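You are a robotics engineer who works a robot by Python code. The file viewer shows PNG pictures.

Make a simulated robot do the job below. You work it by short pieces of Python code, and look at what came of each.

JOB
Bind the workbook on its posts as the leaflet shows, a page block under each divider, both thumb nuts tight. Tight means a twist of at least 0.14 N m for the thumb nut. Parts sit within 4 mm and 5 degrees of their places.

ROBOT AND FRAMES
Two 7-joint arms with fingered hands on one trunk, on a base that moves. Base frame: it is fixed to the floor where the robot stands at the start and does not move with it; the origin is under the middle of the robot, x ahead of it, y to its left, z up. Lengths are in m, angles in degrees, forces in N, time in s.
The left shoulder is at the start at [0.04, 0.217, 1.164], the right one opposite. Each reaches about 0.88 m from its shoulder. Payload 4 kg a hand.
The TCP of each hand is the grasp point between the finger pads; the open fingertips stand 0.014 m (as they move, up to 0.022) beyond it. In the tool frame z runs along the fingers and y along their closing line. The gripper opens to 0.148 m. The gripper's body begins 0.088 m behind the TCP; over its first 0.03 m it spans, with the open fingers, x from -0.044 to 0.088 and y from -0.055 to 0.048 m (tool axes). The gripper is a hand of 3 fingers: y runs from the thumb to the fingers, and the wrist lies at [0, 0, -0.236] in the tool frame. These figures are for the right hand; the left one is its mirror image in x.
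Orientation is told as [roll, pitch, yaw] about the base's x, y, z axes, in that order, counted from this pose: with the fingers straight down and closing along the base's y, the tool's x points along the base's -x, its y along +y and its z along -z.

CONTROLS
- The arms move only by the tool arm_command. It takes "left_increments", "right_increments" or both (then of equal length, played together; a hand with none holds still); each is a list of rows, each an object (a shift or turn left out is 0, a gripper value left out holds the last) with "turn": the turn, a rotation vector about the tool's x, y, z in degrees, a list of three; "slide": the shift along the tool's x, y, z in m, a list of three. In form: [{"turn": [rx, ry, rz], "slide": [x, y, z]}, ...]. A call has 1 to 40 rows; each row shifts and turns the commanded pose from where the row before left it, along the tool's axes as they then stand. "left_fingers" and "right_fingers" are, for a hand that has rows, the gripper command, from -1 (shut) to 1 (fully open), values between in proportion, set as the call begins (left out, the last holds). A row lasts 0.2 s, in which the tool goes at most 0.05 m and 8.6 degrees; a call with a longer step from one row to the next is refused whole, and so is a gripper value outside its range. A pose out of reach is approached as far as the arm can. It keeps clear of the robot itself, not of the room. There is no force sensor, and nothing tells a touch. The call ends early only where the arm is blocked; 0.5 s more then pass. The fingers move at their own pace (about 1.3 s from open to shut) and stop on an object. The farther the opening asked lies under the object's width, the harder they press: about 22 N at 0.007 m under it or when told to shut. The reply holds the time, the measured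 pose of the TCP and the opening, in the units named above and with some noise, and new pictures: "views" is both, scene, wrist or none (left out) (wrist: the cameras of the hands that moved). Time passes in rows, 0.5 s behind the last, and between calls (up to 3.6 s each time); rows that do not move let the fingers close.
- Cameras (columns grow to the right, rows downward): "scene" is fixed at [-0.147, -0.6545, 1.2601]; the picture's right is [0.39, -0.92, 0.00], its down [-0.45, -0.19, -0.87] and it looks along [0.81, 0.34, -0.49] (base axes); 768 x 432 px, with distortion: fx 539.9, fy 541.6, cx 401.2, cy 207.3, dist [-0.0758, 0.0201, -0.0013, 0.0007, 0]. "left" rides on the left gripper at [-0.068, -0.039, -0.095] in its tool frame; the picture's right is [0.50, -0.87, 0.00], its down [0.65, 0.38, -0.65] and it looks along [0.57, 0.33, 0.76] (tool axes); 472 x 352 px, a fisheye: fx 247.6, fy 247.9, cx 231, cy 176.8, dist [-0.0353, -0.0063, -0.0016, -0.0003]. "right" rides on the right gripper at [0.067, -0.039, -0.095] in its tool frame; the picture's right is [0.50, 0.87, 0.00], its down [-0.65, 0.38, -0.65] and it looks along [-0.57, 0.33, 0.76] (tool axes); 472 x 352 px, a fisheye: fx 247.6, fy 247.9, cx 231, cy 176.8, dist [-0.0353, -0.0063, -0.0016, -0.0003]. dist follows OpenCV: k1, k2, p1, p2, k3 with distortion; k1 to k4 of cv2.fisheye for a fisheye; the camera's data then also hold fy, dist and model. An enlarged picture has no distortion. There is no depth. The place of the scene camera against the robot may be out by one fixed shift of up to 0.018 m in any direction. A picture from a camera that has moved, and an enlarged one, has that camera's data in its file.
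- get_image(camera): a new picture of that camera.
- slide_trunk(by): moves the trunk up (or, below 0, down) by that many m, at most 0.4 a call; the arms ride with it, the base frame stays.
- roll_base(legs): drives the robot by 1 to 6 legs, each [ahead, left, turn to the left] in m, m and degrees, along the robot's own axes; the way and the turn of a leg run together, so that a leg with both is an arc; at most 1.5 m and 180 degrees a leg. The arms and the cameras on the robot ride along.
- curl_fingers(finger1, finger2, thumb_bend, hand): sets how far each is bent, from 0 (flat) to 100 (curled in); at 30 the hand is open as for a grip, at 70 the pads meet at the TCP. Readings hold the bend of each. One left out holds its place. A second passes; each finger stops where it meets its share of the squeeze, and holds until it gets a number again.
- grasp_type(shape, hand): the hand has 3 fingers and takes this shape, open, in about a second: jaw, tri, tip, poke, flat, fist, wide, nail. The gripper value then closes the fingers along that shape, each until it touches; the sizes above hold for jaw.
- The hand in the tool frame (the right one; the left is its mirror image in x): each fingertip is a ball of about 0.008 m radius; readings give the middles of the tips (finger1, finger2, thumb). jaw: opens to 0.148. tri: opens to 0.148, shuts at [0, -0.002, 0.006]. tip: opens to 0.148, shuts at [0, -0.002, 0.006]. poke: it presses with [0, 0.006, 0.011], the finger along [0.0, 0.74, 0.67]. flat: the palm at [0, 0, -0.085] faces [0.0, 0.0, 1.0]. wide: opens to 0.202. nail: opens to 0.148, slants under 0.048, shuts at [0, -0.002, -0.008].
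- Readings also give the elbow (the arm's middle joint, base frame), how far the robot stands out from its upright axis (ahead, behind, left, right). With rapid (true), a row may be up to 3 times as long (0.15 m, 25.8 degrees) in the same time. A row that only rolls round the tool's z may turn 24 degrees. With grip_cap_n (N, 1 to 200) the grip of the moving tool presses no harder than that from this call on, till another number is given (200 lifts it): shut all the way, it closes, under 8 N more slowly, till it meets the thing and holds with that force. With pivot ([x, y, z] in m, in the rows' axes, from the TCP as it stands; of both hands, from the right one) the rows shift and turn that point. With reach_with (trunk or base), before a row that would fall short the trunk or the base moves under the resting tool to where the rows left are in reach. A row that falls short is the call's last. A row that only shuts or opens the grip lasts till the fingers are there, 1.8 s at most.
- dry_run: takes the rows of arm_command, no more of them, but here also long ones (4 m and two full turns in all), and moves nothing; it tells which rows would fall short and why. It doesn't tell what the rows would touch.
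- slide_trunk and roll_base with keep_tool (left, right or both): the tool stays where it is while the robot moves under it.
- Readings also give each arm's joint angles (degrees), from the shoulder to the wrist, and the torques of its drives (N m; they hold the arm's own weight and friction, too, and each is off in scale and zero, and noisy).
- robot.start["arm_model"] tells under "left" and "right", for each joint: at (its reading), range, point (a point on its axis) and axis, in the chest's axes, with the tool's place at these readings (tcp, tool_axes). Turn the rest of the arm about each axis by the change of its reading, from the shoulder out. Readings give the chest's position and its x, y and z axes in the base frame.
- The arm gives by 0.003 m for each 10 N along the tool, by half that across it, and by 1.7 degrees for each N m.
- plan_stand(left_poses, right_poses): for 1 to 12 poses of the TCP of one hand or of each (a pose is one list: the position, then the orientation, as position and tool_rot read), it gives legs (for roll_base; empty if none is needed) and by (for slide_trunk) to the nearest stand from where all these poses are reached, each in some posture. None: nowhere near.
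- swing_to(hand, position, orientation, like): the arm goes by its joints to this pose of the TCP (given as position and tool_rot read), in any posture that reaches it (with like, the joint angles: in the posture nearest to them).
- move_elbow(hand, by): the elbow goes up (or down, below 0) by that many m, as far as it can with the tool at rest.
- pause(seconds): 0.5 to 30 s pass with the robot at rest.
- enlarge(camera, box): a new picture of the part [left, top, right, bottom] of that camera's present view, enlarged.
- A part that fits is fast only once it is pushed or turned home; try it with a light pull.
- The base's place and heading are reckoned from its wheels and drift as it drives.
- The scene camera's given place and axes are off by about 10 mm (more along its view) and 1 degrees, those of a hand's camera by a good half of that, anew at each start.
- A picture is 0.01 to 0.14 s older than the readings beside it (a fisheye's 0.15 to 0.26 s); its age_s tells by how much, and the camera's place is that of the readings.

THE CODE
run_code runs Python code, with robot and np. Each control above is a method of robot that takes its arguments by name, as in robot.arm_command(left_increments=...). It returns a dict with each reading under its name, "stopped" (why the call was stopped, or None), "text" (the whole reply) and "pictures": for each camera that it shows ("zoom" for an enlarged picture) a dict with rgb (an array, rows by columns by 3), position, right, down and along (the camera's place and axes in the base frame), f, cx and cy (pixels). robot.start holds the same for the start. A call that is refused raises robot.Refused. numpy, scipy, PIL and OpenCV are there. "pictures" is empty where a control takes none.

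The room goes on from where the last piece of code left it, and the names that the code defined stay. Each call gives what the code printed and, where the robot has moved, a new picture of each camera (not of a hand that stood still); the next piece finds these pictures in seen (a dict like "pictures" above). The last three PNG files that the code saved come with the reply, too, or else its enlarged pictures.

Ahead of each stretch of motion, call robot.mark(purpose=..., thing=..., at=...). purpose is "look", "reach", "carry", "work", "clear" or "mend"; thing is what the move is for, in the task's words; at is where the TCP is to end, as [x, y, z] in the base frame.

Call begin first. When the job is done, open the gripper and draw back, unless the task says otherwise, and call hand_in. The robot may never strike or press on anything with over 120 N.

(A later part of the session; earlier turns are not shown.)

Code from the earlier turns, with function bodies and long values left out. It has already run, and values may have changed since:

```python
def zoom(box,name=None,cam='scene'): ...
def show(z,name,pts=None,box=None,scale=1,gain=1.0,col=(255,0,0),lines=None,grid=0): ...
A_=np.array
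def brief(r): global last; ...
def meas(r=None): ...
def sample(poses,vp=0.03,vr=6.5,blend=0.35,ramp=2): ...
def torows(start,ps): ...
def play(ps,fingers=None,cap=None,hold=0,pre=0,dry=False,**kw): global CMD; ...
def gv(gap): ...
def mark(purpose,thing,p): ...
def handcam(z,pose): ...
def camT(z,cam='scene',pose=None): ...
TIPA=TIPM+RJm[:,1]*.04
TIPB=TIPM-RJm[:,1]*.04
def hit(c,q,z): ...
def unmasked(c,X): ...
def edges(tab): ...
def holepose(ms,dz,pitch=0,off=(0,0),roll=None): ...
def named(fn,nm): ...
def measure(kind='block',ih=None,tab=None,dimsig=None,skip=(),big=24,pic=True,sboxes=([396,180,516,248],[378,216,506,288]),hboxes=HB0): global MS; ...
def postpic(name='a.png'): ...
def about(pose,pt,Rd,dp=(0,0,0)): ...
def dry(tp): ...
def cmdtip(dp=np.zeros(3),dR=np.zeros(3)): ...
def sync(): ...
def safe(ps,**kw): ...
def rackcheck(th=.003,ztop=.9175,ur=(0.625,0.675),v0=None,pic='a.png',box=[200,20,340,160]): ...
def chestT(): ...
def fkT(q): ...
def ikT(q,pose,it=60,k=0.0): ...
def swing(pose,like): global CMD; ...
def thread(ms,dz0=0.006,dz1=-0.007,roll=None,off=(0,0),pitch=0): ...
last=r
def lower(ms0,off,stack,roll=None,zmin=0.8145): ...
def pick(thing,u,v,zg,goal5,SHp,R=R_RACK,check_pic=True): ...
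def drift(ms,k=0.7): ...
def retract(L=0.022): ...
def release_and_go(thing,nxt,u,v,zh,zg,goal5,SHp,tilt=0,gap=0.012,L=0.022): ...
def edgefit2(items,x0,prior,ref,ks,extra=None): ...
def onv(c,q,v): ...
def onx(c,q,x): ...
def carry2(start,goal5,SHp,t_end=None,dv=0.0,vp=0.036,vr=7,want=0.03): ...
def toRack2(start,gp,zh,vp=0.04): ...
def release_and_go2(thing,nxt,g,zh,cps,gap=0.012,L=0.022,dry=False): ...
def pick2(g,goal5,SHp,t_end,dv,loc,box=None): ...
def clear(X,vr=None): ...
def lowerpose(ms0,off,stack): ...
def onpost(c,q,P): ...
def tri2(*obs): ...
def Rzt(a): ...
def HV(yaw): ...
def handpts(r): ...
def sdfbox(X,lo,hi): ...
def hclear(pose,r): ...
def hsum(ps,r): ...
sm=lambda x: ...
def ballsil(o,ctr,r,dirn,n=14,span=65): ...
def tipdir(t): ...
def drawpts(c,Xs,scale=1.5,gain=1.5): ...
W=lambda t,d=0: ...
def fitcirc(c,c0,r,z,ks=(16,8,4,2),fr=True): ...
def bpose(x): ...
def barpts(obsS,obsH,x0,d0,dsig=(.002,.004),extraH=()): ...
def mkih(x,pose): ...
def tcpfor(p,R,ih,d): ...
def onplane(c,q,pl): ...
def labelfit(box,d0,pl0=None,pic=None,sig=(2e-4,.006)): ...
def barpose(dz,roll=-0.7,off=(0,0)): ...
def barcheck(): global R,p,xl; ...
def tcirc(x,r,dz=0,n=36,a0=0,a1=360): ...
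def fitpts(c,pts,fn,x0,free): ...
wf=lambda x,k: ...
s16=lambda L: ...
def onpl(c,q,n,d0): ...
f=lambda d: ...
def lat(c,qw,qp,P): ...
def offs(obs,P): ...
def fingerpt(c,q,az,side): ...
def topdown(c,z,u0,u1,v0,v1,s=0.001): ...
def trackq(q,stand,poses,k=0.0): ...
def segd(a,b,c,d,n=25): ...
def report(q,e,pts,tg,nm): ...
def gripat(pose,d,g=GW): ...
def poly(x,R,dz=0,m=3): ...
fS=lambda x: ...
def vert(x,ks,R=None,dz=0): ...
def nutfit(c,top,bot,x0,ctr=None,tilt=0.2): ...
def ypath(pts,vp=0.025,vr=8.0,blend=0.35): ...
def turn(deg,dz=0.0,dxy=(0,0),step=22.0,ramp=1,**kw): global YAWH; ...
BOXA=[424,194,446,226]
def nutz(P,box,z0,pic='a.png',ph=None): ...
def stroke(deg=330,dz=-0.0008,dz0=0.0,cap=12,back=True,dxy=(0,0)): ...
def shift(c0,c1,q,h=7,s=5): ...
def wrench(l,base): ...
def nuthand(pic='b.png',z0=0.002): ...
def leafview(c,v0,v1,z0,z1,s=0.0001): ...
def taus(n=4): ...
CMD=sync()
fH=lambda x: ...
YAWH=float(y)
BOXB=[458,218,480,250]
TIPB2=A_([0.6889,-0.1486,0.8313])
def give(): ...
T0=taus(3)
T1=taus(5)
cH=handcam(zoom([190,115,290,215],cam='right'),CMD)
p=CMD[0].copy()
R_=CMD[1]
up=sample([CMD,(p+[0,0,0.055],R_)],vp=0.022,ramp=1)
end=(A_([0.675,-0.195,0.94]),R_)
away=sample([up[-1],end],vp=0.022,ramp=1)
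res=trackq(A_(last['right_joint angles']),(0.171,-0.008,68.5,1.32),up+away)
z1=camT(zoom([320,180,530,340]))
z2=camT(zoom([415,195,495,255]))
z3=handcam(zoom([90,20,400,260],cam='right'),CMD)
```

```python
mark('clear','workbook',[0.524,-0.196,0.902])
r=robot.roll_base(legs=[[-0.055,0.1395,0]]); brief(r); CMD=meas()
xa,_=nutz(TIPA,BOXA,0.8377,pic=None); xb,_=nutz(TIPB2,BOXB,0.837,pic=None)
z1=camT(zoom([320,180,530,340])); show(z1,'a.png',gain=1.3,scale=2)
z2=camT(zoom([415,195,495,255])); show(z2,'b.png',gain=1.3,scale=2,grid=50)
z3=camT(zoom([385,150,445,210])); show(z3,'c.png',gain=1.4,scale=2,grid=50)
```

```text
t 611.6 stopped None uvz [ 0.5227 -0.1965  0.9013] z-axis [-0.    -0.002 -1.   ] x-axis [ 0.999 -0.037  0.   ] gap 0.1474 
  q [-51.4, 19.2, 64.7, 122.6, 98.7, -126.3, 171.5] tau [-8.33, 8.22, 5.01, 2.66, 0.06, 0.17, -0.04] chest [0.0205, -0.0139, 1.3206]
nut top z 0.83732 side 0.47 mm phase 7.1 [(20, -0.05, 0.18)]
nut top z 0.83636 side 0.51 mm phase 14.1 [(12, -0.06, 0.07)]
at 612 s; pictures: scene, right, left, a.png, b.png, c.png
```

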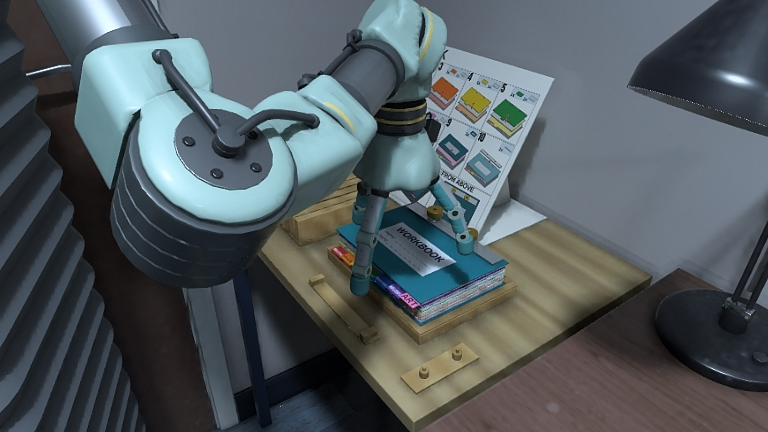

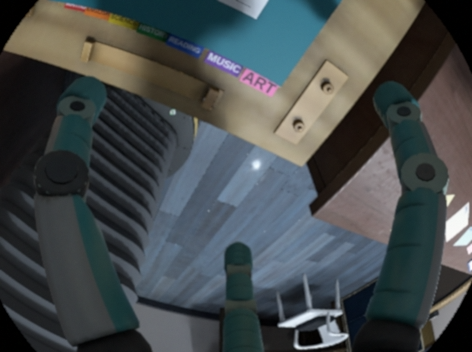

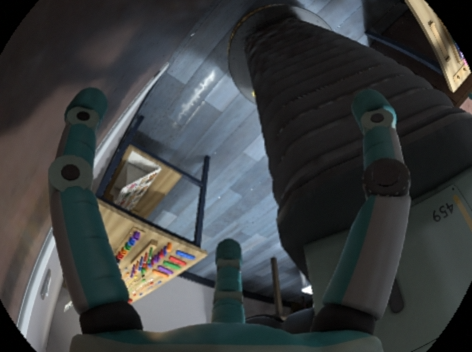

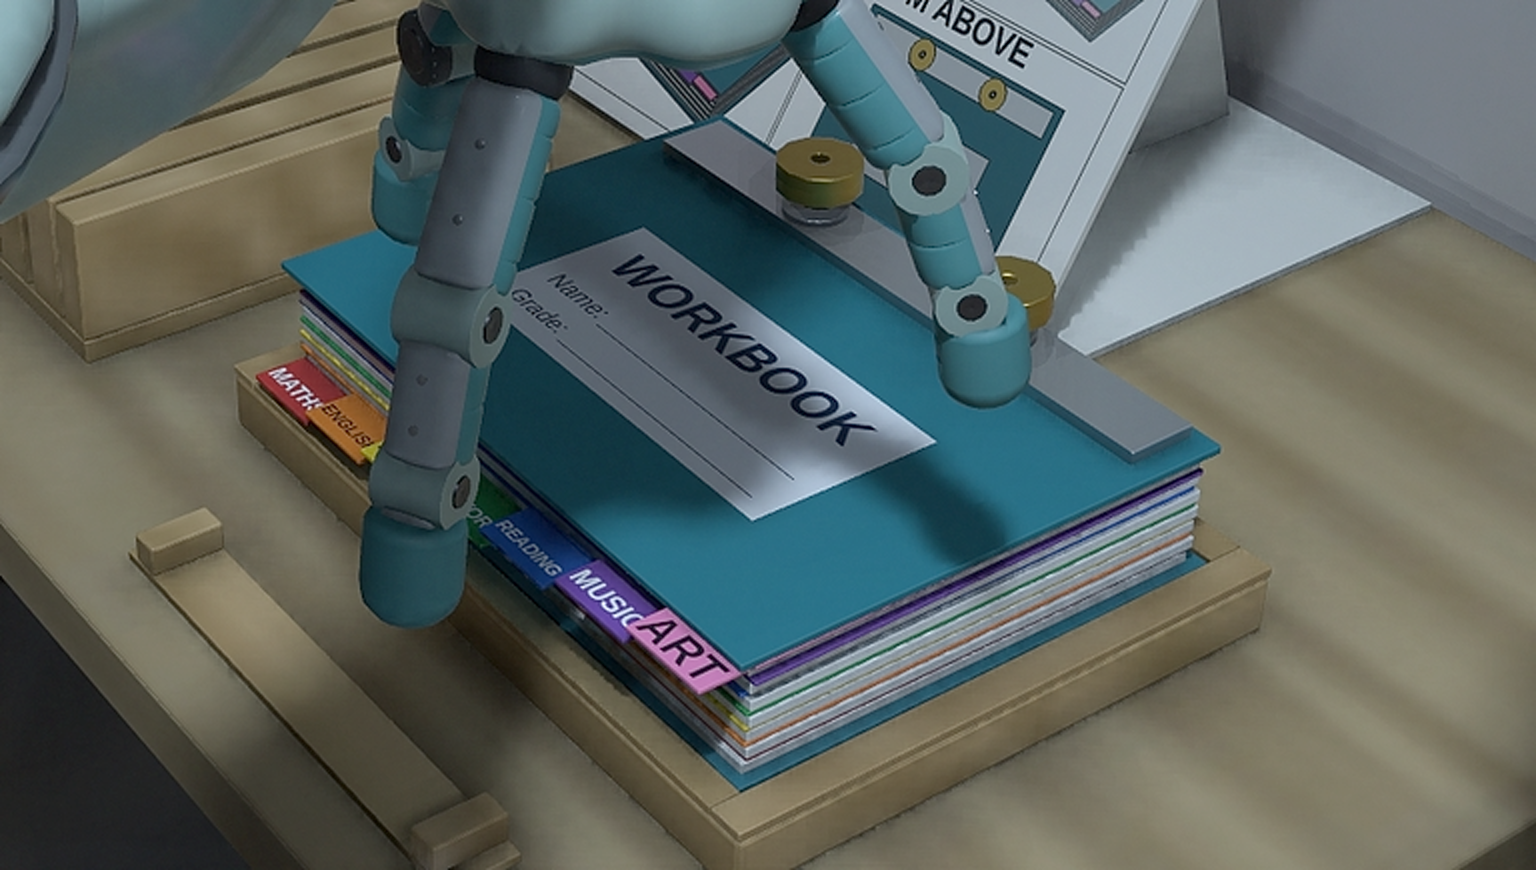

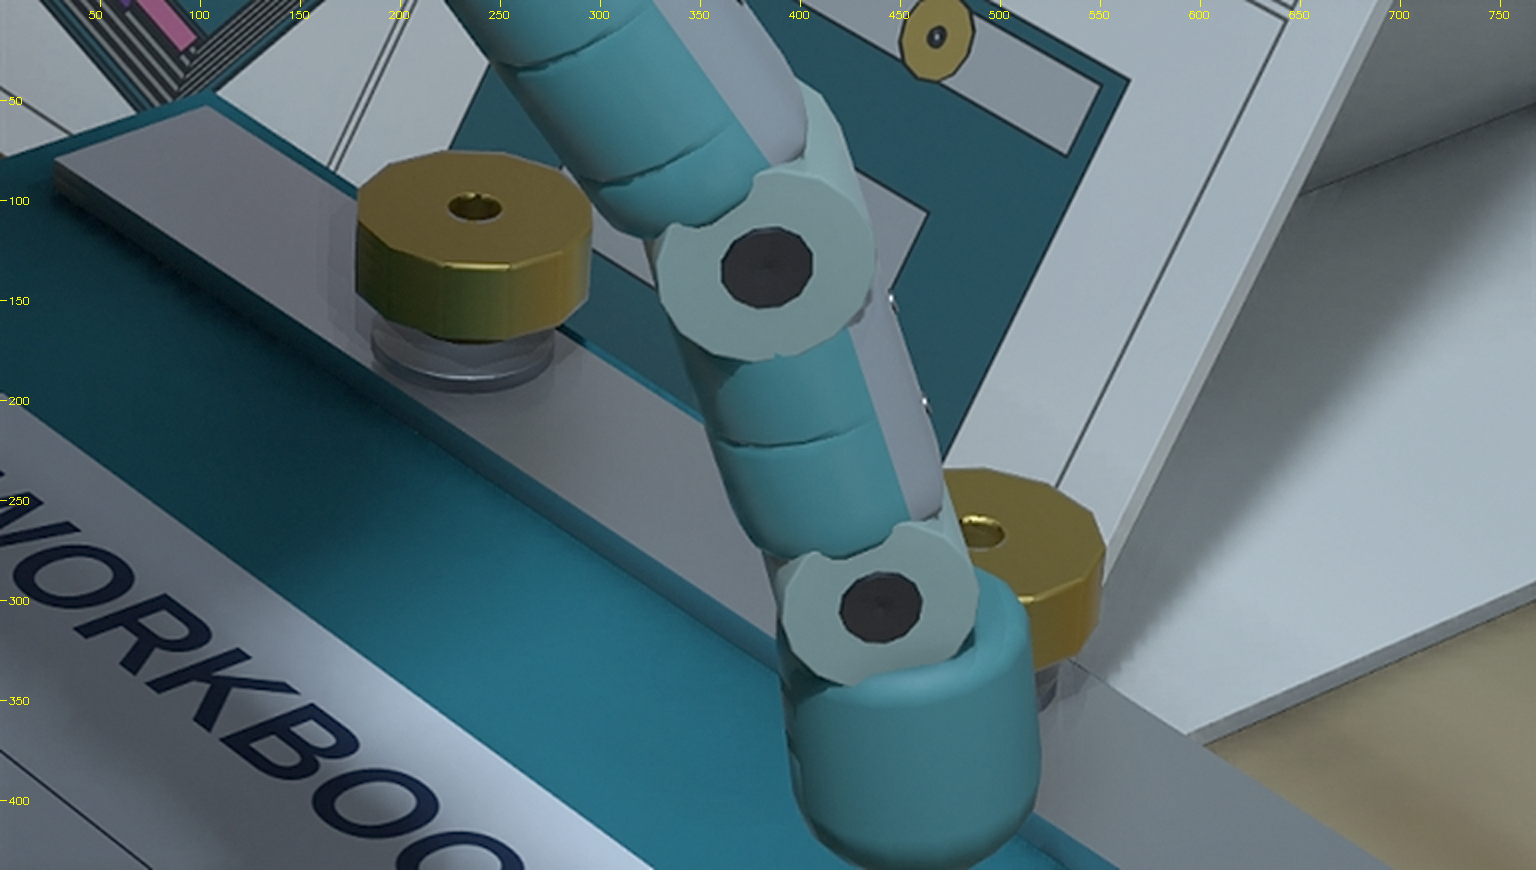

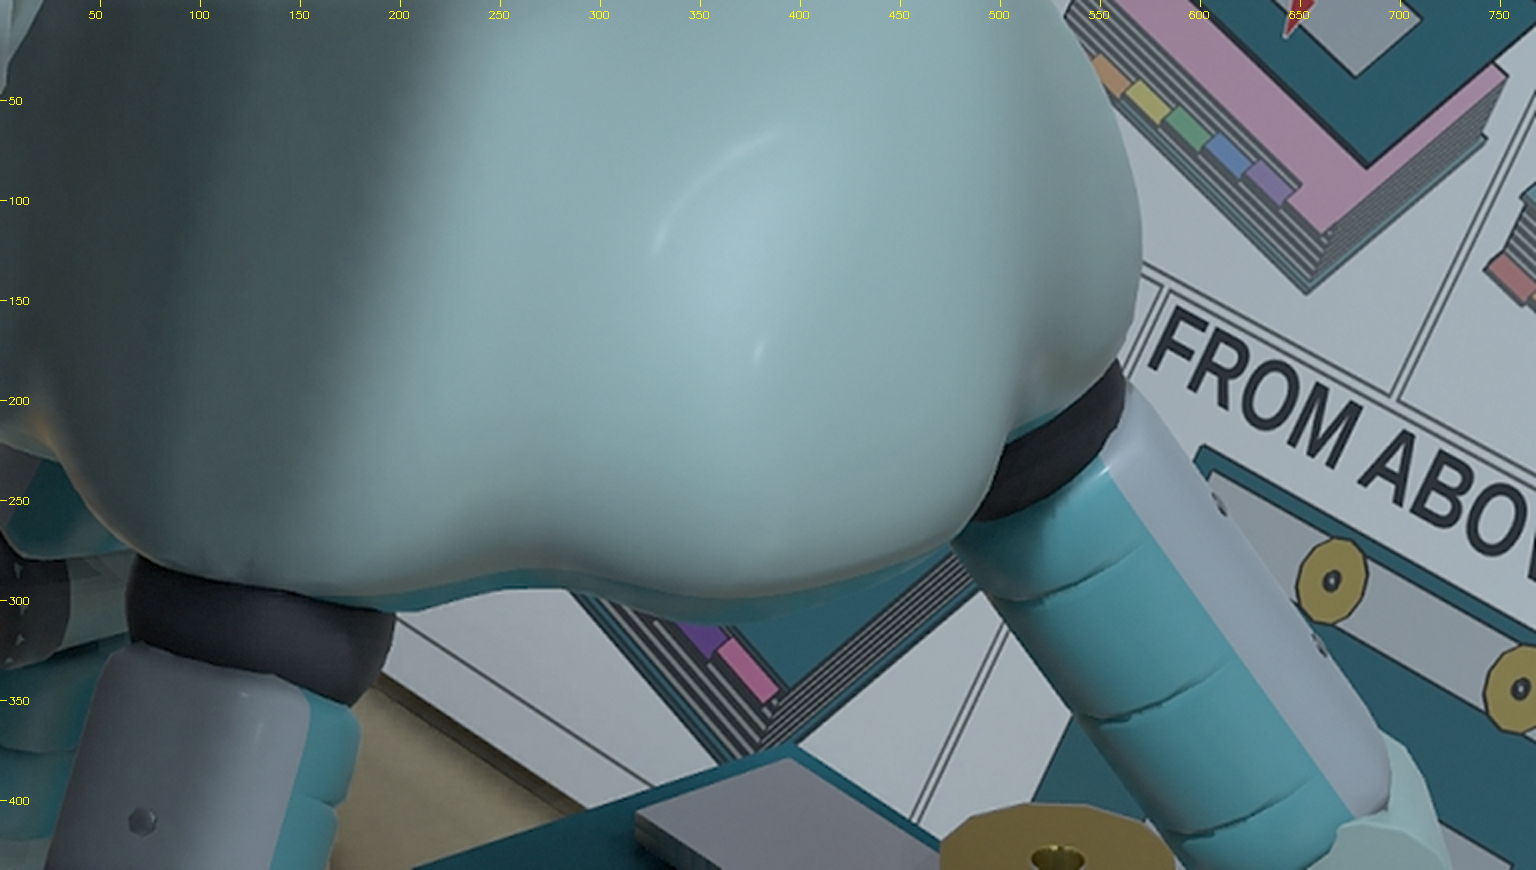

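```python
nA=hit(z2,(237,103),0.8372); nB=hit(z2,(489,266),0.8372); print('posts',nA,nB,np.linalg.norm(nA-nB))
ev=(nA-nB)[:2]/np.linalg.norm((nA-nB)[:2]); eu=A_([ev[1],-ev[0]]); mid=(nA+nB)[:2]/2
L_=lambda X:np.round(1000*A_([(X[:2]-mid)@eu,(X[:2]-mid)@ev]),1)
zc1=camT(zoom([405,290,445,330])); zc2=camT(zoom([480,245,525,295])); zc3=camT(zoom([325,215,365,260]))
show(zc1,'a.png',gain=1.3,grid=25,scale=1.5); show(zc2,'b.png',gain=1.3,grid=25,scale=1.5)
for nm,c,q,z in (('cover near',z1,(372,334),0.8156),('cover left',z1,(141,131),0.8156),('cover right',z1,(610,224),0.8156),('cover far',z2,(99,45),0.8156),
                 ('bar far out',z2,(104,52),0.8198),('bar far in',z2,(27,80),0.8198),('bar near in',z1,(566,226),0.8198),('bar near out',z1,(595,213),0.8198),
                 ('back near',z1,(371,391),0.7784),('back right',z1,(604,281),0.7784),('washer A',z2,(231,171),0.822)):
    print(nm,L_(hit(c,q,z)))
```

```text
posts [ 0.6886 -0.0695  0.8372] [ 0.6884 -0.15    0.8372] 0.08050085973321339
cover near [-140.8 -108.5]
cover left [-139.5  108. ]
cover right [  14.5 -108.3]
cover far [ 15.7 109.2]
bar far out [ 9.8 99.7]
bar far in [-12.6  99. ]
bar near in [ -10.2 -100.8]
bar near out [  10.5 -100.9]
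back near [-138.2 -106.4]
back right [  15.8 -108.4]
washer A [-2.4 38.3]
at 612 s; pictures: a.png, b.png
```

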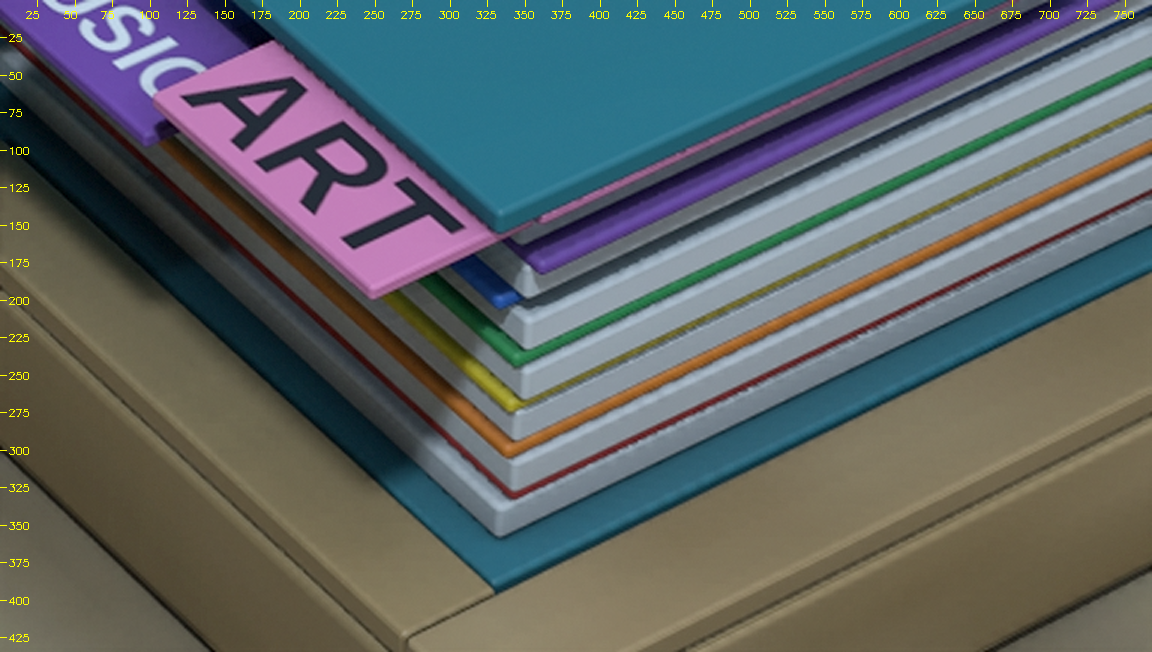

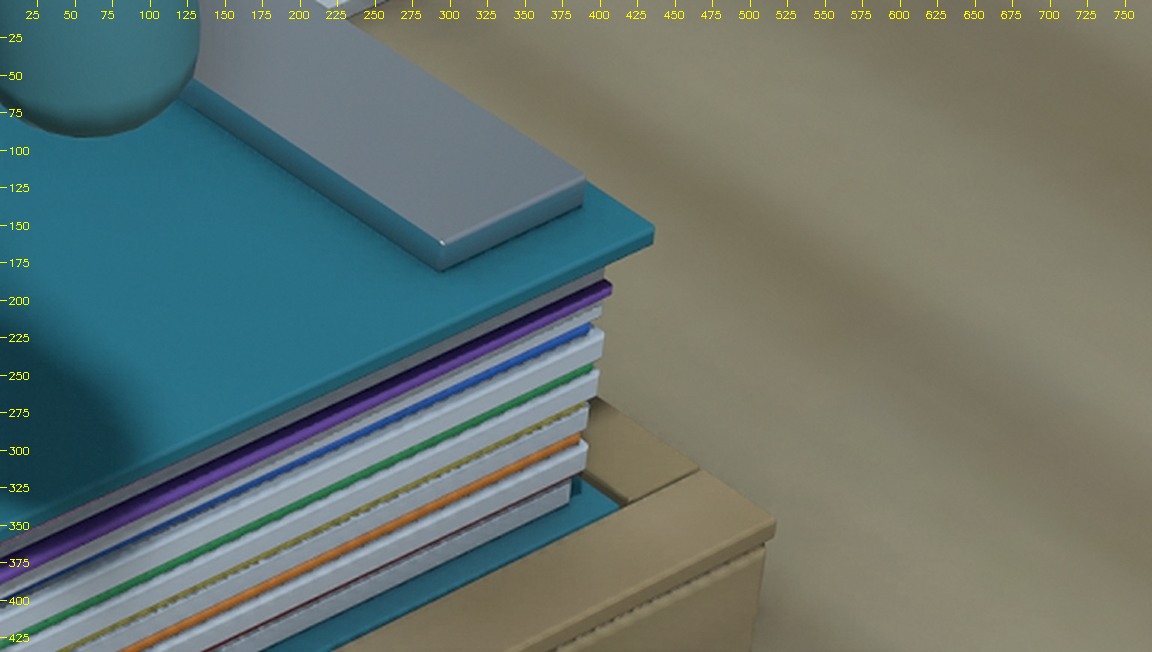

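Request:
hand_in()

```text
Handed in.
```

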